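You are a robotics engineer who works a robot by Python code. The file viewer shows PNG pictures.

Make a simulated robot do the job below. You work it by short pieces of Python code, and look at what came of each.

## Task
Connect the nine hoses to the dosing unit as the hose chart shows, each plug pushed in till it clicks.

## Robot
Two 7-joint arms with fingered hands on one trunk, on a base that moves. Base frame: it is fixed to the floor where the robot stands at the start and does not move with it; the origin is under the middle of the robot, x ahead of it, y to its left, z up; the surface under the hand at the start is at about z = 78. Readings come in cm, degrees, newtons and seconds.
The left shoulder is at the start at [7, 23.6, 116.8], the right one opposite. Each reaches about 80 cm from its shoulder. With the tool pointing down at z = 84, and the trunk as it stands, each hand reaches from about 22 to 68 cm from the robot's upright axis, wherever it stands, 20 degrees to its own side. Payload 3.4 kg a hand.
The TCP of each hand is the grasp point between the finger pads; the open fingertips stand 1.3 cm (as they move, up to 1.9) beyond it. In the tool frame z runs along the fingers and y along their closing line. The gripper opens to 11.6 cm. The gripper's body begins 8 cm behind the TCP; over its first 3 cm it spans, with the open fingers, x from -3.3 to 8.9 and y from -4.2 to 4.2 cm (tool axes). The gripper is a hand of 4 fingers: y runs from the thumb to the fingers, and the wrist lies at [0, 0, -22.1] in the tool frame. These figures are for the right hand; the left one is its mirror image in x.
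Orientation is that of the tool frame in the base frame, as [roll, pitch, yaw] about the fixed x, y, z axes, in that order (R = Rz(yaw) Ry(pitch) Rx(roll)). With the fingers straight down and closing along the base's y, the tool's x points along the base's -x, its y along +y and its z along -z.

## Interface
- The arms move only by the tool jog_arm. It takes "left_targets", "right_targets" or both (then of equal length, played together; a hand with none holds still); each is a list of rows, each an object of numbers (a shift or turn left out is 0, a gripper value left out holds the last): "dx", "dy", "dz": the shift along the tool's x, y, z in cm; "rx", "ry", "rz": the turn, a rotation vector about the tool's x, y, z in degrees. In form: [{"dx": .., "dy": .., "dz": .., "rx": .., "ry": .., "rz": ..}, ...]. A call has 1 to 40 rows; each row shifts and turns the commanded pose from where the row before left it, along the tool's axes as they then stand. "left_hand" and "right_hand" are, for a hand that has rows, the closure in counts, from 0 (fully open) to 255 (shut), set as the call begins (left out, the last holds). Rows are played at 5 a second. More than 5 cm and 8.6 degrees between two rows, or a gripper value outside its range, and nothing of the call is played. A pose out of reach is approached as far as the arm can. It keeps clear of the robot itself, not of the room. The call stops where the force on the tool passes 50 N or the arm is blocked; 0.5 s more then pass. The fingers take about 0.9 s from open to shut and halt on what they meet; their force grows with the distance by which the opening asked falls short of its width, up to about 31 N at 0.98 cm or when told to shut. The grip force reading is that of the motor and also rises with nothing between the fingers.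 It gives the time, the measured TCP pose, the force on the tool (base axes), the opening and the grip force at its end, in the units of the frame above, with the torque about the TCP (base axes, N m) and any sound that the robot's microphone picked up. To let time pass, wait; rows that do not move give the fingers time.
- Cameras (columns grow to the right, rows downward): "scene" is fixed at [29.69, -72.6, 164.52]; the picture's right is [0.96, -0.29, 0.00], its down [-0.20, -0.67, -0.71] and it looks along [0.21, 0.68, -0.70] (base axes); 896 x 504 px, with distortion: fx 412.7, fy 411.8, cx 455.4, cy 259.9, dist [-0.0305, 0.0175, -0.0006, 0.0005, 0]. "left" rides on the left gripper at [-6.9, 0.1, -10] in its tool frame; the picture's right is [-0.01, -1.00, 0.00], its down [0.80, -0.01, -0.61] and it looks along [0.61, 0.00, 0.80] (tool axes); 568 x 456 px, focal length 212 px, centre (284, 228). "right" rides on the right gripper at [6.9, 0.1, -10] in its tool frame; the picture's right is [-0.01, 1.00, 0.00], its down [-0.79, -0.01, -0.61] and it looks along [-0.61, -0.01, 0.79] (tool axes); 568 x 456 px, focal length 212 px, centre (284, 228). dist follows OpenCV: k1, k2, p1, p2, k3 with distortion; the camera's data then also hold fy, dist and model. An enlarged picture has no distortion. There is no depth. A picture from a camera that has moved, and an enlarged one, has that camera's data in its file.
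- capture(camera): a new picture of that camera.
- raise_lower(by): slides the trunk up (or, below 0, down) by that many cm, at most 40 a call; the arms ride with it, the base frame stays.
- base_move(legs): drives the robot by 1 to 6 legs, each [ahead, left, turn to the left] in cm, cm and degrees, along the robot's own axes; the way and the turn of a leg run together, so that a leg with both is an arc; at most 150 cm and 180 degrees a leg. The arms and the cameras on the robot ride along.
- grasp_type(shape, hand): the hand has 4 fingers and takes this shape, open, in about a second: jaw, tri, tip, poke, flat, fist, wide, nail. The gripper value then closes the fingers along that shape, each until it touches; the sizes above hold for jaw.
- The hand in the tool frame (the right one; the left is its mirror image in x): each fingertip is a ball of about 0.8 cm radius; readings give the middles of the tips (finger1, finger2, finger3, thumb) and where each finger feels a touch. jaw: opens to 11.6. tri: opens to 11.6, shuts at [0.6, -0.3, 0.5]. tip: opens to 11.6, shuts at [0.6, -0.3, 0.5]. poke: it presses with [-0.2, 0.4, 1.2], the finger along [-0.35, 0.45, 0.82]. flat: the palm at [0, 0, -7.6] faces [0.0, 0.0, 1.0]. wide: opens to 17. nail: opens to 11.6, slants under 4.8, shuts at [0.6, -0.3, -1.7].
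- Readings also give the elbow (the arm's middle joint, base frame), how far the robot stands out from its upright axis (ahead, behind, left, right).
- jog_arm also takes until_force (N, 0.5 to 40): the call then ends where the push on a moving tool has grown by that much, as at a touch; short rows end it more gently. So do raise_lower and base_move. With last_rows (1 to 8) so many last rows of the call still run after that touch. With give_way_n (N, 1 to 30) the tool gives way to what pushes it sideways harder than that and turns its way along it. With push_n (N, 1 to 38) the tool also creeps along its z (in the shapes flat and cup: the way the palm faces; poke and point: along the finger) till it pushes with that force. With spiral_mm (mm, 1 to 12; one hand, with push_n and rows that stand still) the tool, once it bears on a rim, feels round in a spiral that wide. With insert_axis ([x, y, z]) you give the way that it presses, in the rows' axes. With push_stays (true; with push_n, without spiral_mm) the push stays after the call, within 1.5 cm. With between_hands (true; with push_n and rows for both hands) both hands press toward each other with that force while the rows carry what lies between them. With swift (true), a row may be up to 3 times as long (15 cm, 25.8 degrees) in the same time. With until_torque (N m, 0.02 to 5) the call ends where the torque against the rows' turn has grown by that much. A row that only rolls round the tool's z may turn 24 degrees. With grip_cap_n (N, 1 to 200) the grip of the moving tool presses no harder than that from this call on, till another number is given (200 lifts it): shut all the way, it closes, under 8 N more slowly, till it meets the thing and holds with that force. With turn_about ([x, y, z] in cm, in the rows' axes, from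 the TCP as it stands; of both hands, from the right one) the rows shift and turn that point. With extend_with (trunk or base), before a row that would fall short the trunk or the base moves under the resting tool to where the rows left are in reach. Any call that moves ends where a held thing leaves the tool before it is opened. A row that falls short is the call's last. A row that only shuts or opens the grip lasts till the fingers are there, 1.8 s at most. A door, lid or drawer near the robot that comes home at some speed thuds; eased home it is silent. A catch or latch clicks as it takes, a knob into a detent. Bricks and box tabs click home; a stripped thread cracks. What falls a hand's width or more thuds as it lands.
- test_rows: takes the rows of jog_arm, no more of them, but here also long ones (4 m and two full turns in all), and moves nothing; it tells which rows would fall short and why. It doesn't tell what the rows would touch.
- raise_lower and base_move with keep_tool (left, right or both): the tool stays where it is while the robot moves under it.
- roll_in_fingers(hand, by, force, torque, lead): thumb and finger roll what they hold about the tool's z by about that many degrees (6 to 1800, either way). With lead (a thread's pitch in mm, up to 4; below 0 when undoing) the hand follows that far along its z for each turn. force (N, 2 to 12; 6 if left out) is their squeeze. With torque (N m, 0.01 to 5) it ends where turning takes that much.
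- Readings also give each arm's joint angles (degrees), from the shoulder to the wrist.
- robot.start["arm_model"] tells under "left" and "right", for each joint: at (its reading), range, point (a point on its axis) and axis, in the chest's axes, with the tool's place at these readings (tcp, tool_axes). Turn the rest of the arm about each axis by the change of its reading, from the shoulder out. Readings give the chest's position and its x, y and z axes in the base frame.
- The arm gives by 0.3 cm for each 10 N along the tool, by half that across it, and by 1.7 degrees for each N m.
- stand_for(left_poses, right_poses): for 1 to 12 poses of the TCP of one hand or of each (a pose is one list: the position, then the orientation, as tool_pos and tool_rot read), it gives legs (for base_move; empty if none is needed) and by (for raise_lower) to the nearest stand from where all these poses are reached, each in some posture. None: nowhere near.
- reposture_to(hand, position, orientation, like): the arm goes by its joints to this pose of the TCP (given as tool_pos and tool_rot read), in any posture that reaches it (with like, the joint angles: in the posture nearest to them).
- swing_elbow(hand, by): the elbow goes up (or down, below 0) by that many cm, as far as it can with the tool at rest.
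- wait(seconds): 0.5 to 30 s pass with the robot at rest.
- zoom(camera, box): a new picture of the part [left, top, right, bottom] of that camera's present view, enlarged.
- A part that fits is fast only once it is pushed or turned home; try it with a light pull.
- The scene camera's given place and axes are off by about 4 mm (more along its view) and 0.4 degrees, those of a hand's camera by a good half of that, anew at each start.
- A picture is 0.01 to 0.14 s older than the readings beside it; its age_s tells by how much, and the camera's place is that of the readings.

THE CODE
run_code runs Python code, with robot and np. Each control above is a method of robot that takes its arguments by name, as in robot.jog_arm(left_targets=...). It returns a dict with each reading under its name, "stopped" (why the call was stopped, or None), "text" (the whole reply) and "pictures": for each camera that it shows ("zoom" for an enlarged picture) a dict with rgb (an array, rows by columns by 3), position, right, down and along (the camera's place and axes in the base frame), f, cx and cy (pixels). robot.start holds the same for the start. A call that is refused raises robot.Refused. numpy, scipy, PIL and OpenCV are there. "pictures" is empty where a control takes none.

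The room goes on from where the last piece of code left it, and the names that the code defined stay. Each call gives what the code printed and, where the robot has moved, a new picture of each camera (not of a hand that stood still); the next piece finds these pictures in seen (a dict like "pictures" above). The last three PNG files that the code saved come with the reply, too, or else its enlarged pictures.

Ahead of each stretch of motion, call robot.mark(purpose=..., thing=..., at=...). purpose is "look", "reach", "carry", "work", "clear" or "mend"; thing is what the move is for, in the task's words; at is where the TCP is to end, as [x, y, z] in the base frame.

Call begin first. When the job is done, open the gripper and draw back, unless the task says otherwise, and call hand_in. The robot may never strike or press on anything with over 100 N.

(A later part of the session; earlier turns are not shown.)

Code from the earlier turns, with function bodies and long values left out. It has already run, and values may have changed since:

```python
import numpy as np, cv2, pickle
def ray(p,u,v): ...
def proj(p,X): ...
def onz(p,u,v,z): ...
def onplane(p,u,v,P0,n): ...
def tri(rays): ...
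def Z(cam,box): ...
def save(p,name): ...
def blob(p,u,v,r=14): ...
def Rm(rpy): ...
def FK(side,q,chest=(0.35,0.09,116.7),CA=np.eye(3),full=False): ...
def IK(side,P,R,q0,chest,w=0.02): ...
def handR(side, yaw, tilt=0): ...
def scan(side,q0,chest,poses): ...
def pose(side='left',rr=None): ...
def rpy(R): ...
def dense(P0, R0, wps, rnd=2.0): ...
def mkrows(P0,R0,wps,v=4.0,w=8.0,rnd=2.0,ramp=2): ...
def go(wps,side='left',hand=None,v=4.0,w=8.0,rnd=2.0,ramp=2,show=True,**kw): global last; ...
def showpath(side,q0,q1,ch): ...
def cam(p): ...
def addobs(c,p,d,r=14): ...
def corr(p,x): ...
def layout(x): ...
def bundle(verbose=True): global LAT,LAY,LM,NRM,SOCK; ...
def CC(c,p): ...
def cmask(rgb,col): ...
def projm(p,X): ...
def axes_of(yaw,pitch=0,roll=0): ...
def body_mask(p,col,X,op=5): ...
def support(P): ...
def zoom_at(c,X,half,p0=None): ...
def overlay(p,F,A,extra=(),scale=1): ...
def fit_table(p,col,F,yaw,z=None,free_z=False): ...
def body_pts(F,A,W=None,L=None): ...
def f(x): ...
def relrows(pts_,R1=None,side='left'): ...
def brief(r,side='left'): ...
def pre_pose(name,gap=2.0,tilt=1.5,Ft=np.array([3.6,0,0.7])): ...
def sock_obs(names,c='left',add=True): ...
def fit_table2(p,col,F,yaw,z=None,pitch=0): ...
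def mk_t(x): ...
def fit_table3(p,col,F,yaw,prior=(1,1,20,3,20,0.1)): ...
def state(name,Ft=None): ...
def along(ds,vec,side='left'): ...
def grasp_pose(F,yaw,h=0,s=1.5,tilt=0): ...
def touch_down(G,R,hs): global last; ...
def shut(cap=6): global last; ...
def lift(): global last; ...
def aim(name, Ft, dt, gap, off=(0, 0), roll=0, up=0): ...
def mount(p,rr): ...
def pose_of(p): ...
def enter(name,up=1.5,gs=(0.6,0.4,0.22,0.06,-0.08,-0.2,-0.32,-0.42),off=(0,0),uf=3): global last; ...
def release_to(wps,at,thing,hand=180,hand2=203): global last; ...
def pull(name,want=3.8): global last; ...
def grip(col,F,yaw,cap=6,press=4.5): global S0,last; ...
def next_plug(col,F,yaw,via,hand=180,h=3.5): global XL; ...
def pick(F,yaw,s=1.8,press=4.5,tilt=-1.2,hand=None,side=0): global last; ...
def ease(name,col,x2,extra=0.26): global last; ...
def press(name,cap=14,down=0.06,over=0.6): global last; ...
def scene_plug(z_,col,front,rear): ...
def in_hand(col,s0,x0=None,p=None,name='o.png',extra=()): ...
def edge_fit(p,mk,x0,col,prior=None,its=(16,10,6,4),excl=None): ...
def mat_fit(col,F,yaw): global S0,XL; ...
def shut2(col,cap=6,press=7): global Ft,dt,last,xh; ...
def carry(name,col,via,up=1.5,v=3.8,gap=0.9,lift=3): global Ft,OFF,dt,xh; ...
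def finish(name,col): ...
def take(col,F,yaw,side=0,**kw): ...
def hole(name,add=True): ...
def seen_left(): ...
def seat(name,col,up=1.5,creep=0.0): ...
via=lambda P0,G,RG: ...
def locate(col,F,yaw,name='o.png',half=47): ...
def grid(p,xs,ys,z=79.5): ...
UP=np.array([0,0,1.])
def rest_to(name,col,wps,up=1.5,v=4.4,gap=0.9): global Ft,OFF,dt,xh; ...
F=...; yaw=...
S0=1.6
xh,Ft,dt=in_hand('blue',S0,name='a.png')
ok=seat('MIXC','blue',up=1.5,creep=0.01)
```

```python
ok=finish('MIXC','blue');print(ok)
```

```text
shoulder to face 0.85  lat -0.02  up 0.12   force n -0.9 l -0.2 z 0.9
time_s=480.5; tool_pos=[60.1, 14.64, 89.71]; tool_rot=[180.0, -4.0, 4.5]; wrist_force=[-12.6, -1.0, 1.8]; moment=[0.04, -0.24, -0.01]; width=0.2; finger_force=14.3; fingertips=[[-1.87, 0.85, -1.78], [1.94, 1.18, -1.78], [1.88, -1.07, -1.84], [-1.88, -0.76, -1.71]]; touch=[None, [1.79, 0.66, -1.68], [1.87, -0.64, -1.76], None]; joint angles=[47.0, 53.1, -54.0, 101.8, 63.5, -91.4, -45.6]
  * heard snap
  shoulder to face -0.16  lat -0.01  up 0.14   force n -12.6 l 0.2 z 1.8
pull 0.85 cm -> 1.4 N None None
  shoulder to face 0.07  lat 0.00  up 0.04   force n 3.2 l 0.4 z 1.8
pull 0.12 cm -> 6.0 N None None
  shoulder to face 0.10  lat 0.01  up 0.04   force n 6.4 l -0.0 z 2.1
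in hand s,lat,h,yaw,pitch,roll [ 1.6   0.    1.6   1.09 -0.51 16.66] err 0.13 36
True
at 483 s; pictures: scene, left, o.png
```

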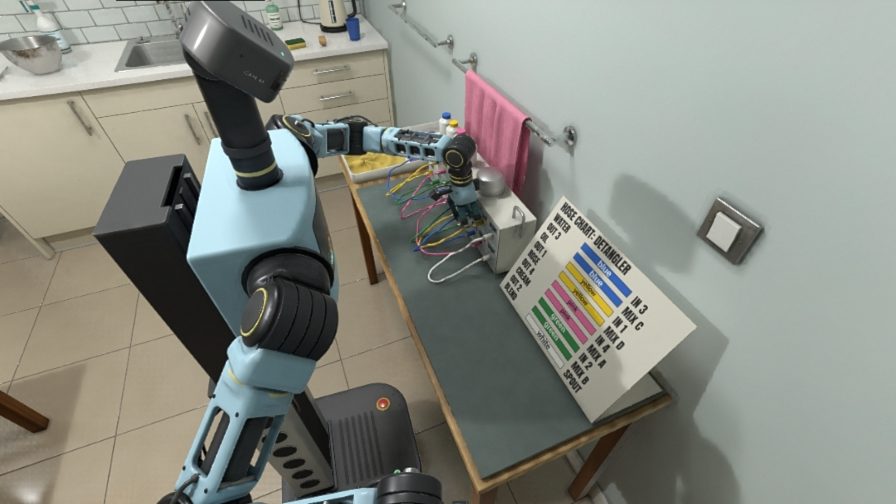

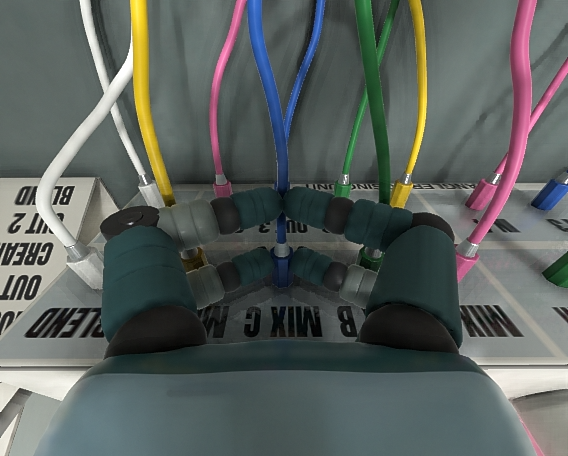

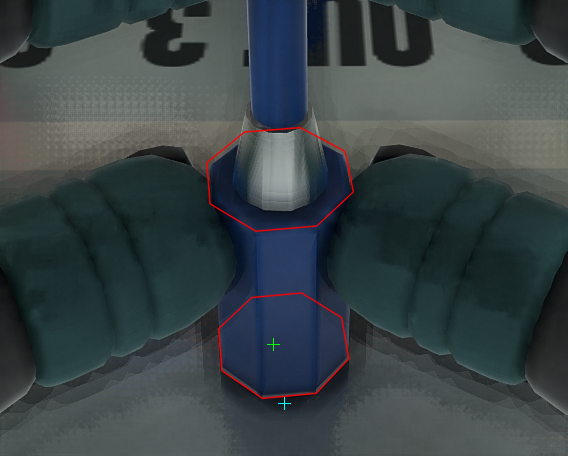

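```python
P0,R0=pose();E=np.array([41.,24,100]);RE=handR('left',5.5,0)
wps=[(P0+UP*6.5-NRM*5,R0),(E,RE)]
tr=robot.test_rows(left_targets=mkrows(P0,R0,wps,4.5,8,2,2))['text'];print(tr[:200])
robot.mark(purpose='clear',thing='seated blue plug',at=E.tolist())
last=robot.jog_arm(left_targets=[{'dz':0}],left_hand=202)
go([(P0+UP*3.2-NRM*1.2,R0)],v=2.2,ramp=1,show=False);print(last['stopped'],last.get('heard'),last['left_wrist_force'])
go(wps,hand=0,v=4.2,rnd=3,grip_cap_n=200)
save(Z('scene',[375,140,535,295]),'a.png')
save(Z('left',[284,200,484,360]),'b.png')
save(Z('left',[110,200,310,360]),'c.png')
```

```text
every row is in reach
left fingertips at the last pose, as now bent (base frame): [[39.0, 23.0, 101.8], [42.8, 22.9, 101.8], [42.6, 25.2, 101.8], [38.8, 24.5, 101.7]]
None None [-0.6, 0.9, -0.2]
time_s=488.0; tool_pos=[40.89, 23.93, 100.18]; tool_rot=[179.8, -0.1, 5.7]; wrist_force=[0.2, 0.0, 0.7]; moment=[-0.01, -0.01, 0.0]; width=11.53; finger_force=0.1; fingertips=[[-1.89, 6.61, 0.42], [1.89, 6.6, 0.49], [1.92, -6.5, 0.46], [-1.88, -6.63, 0.36]]; joint angles=[41.7, 113.2, -47.2, 140.6, 98.8, -74.8, -51.2]
at 488 s; pictures: scene, left, a.png, b.png, c.png
```

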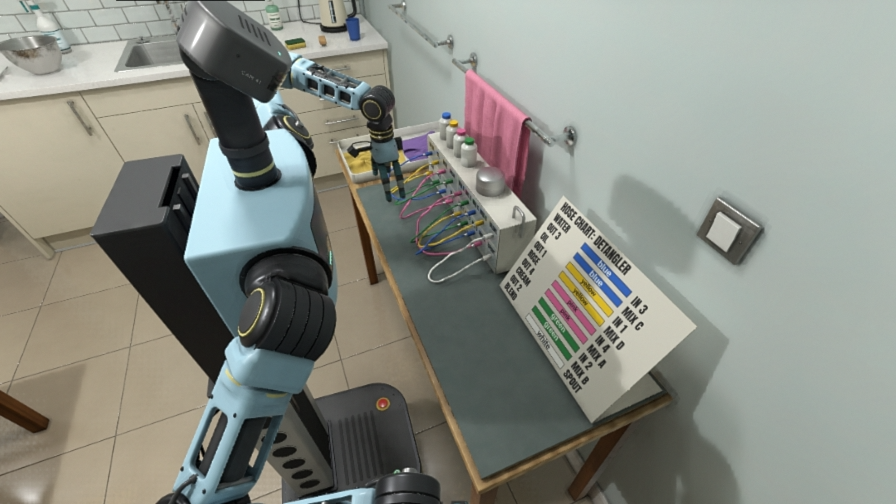

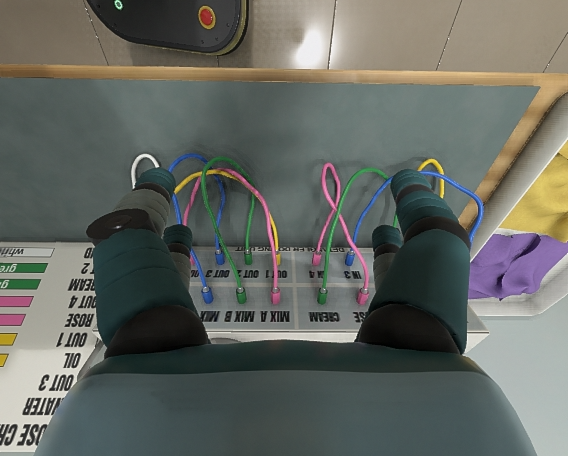

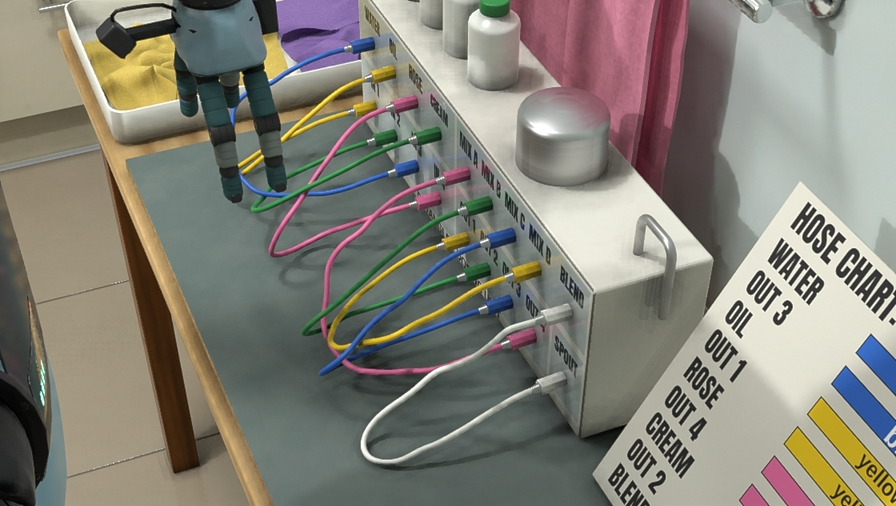

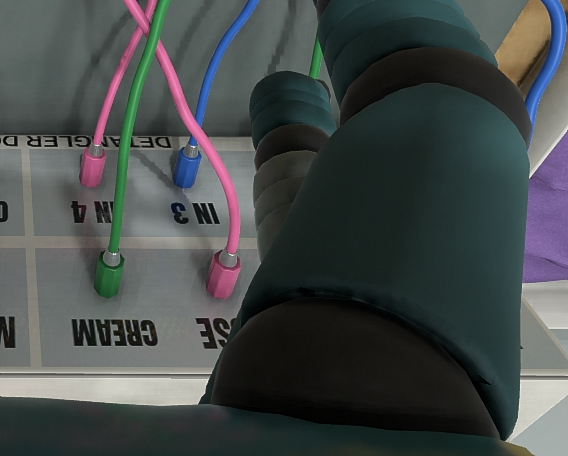

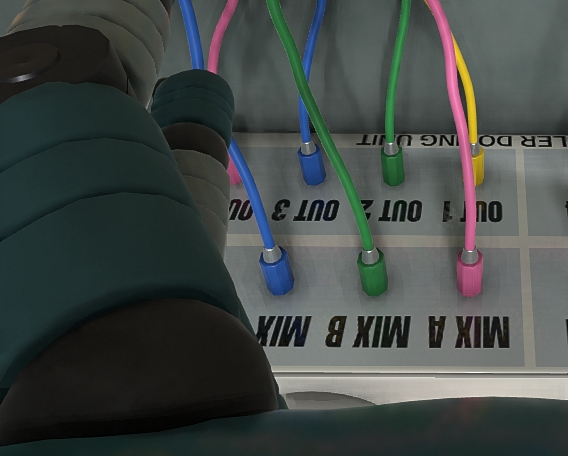

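```python
def marked(box):
    p=CC('scene',Z('scene',box));im=p['rgb'].copy()
    for k,v in SOCK.items():
        u=np.round(projm(p,[v-NRM*2.4])[0]).astype(int);cv2.drawMarker(im,tuple(int(x) for x in u),(255,0,0),cv2.MARKER_CROSS,7,1)
    return im
save(marked([410,143,480,213]),'a.png');save(marked([440,190,520,270]),'b.png');save(Z('scene',[490,190,705,430]),'c.png')
```

```text
at 488 s; pictures: a.png, b.png, c.png
```

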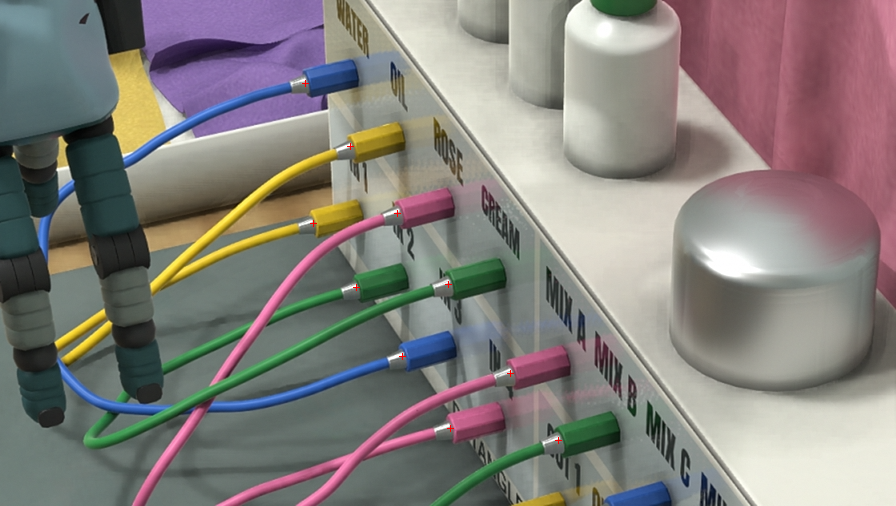

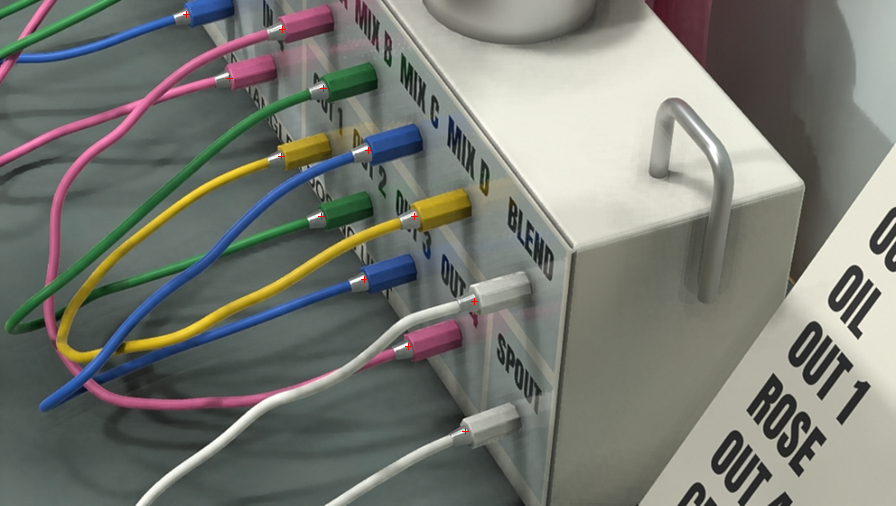

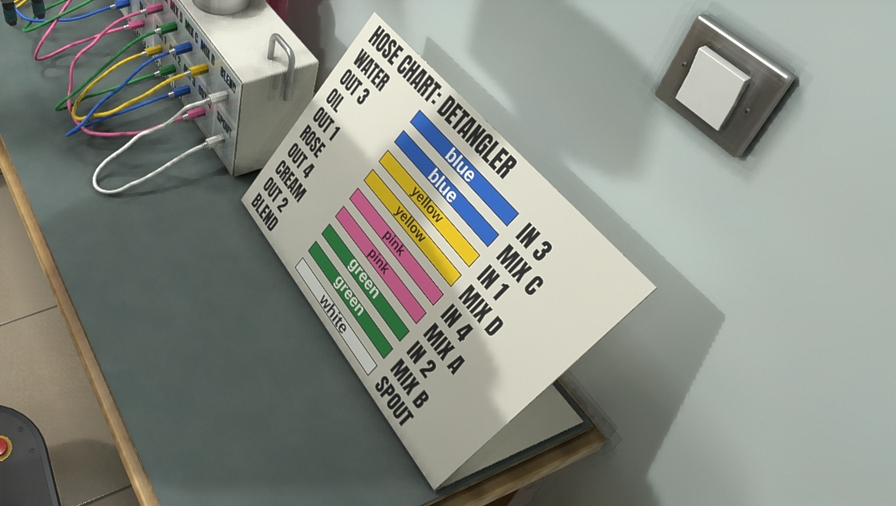

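Request:
hand_in()

```text
Handed in.
```

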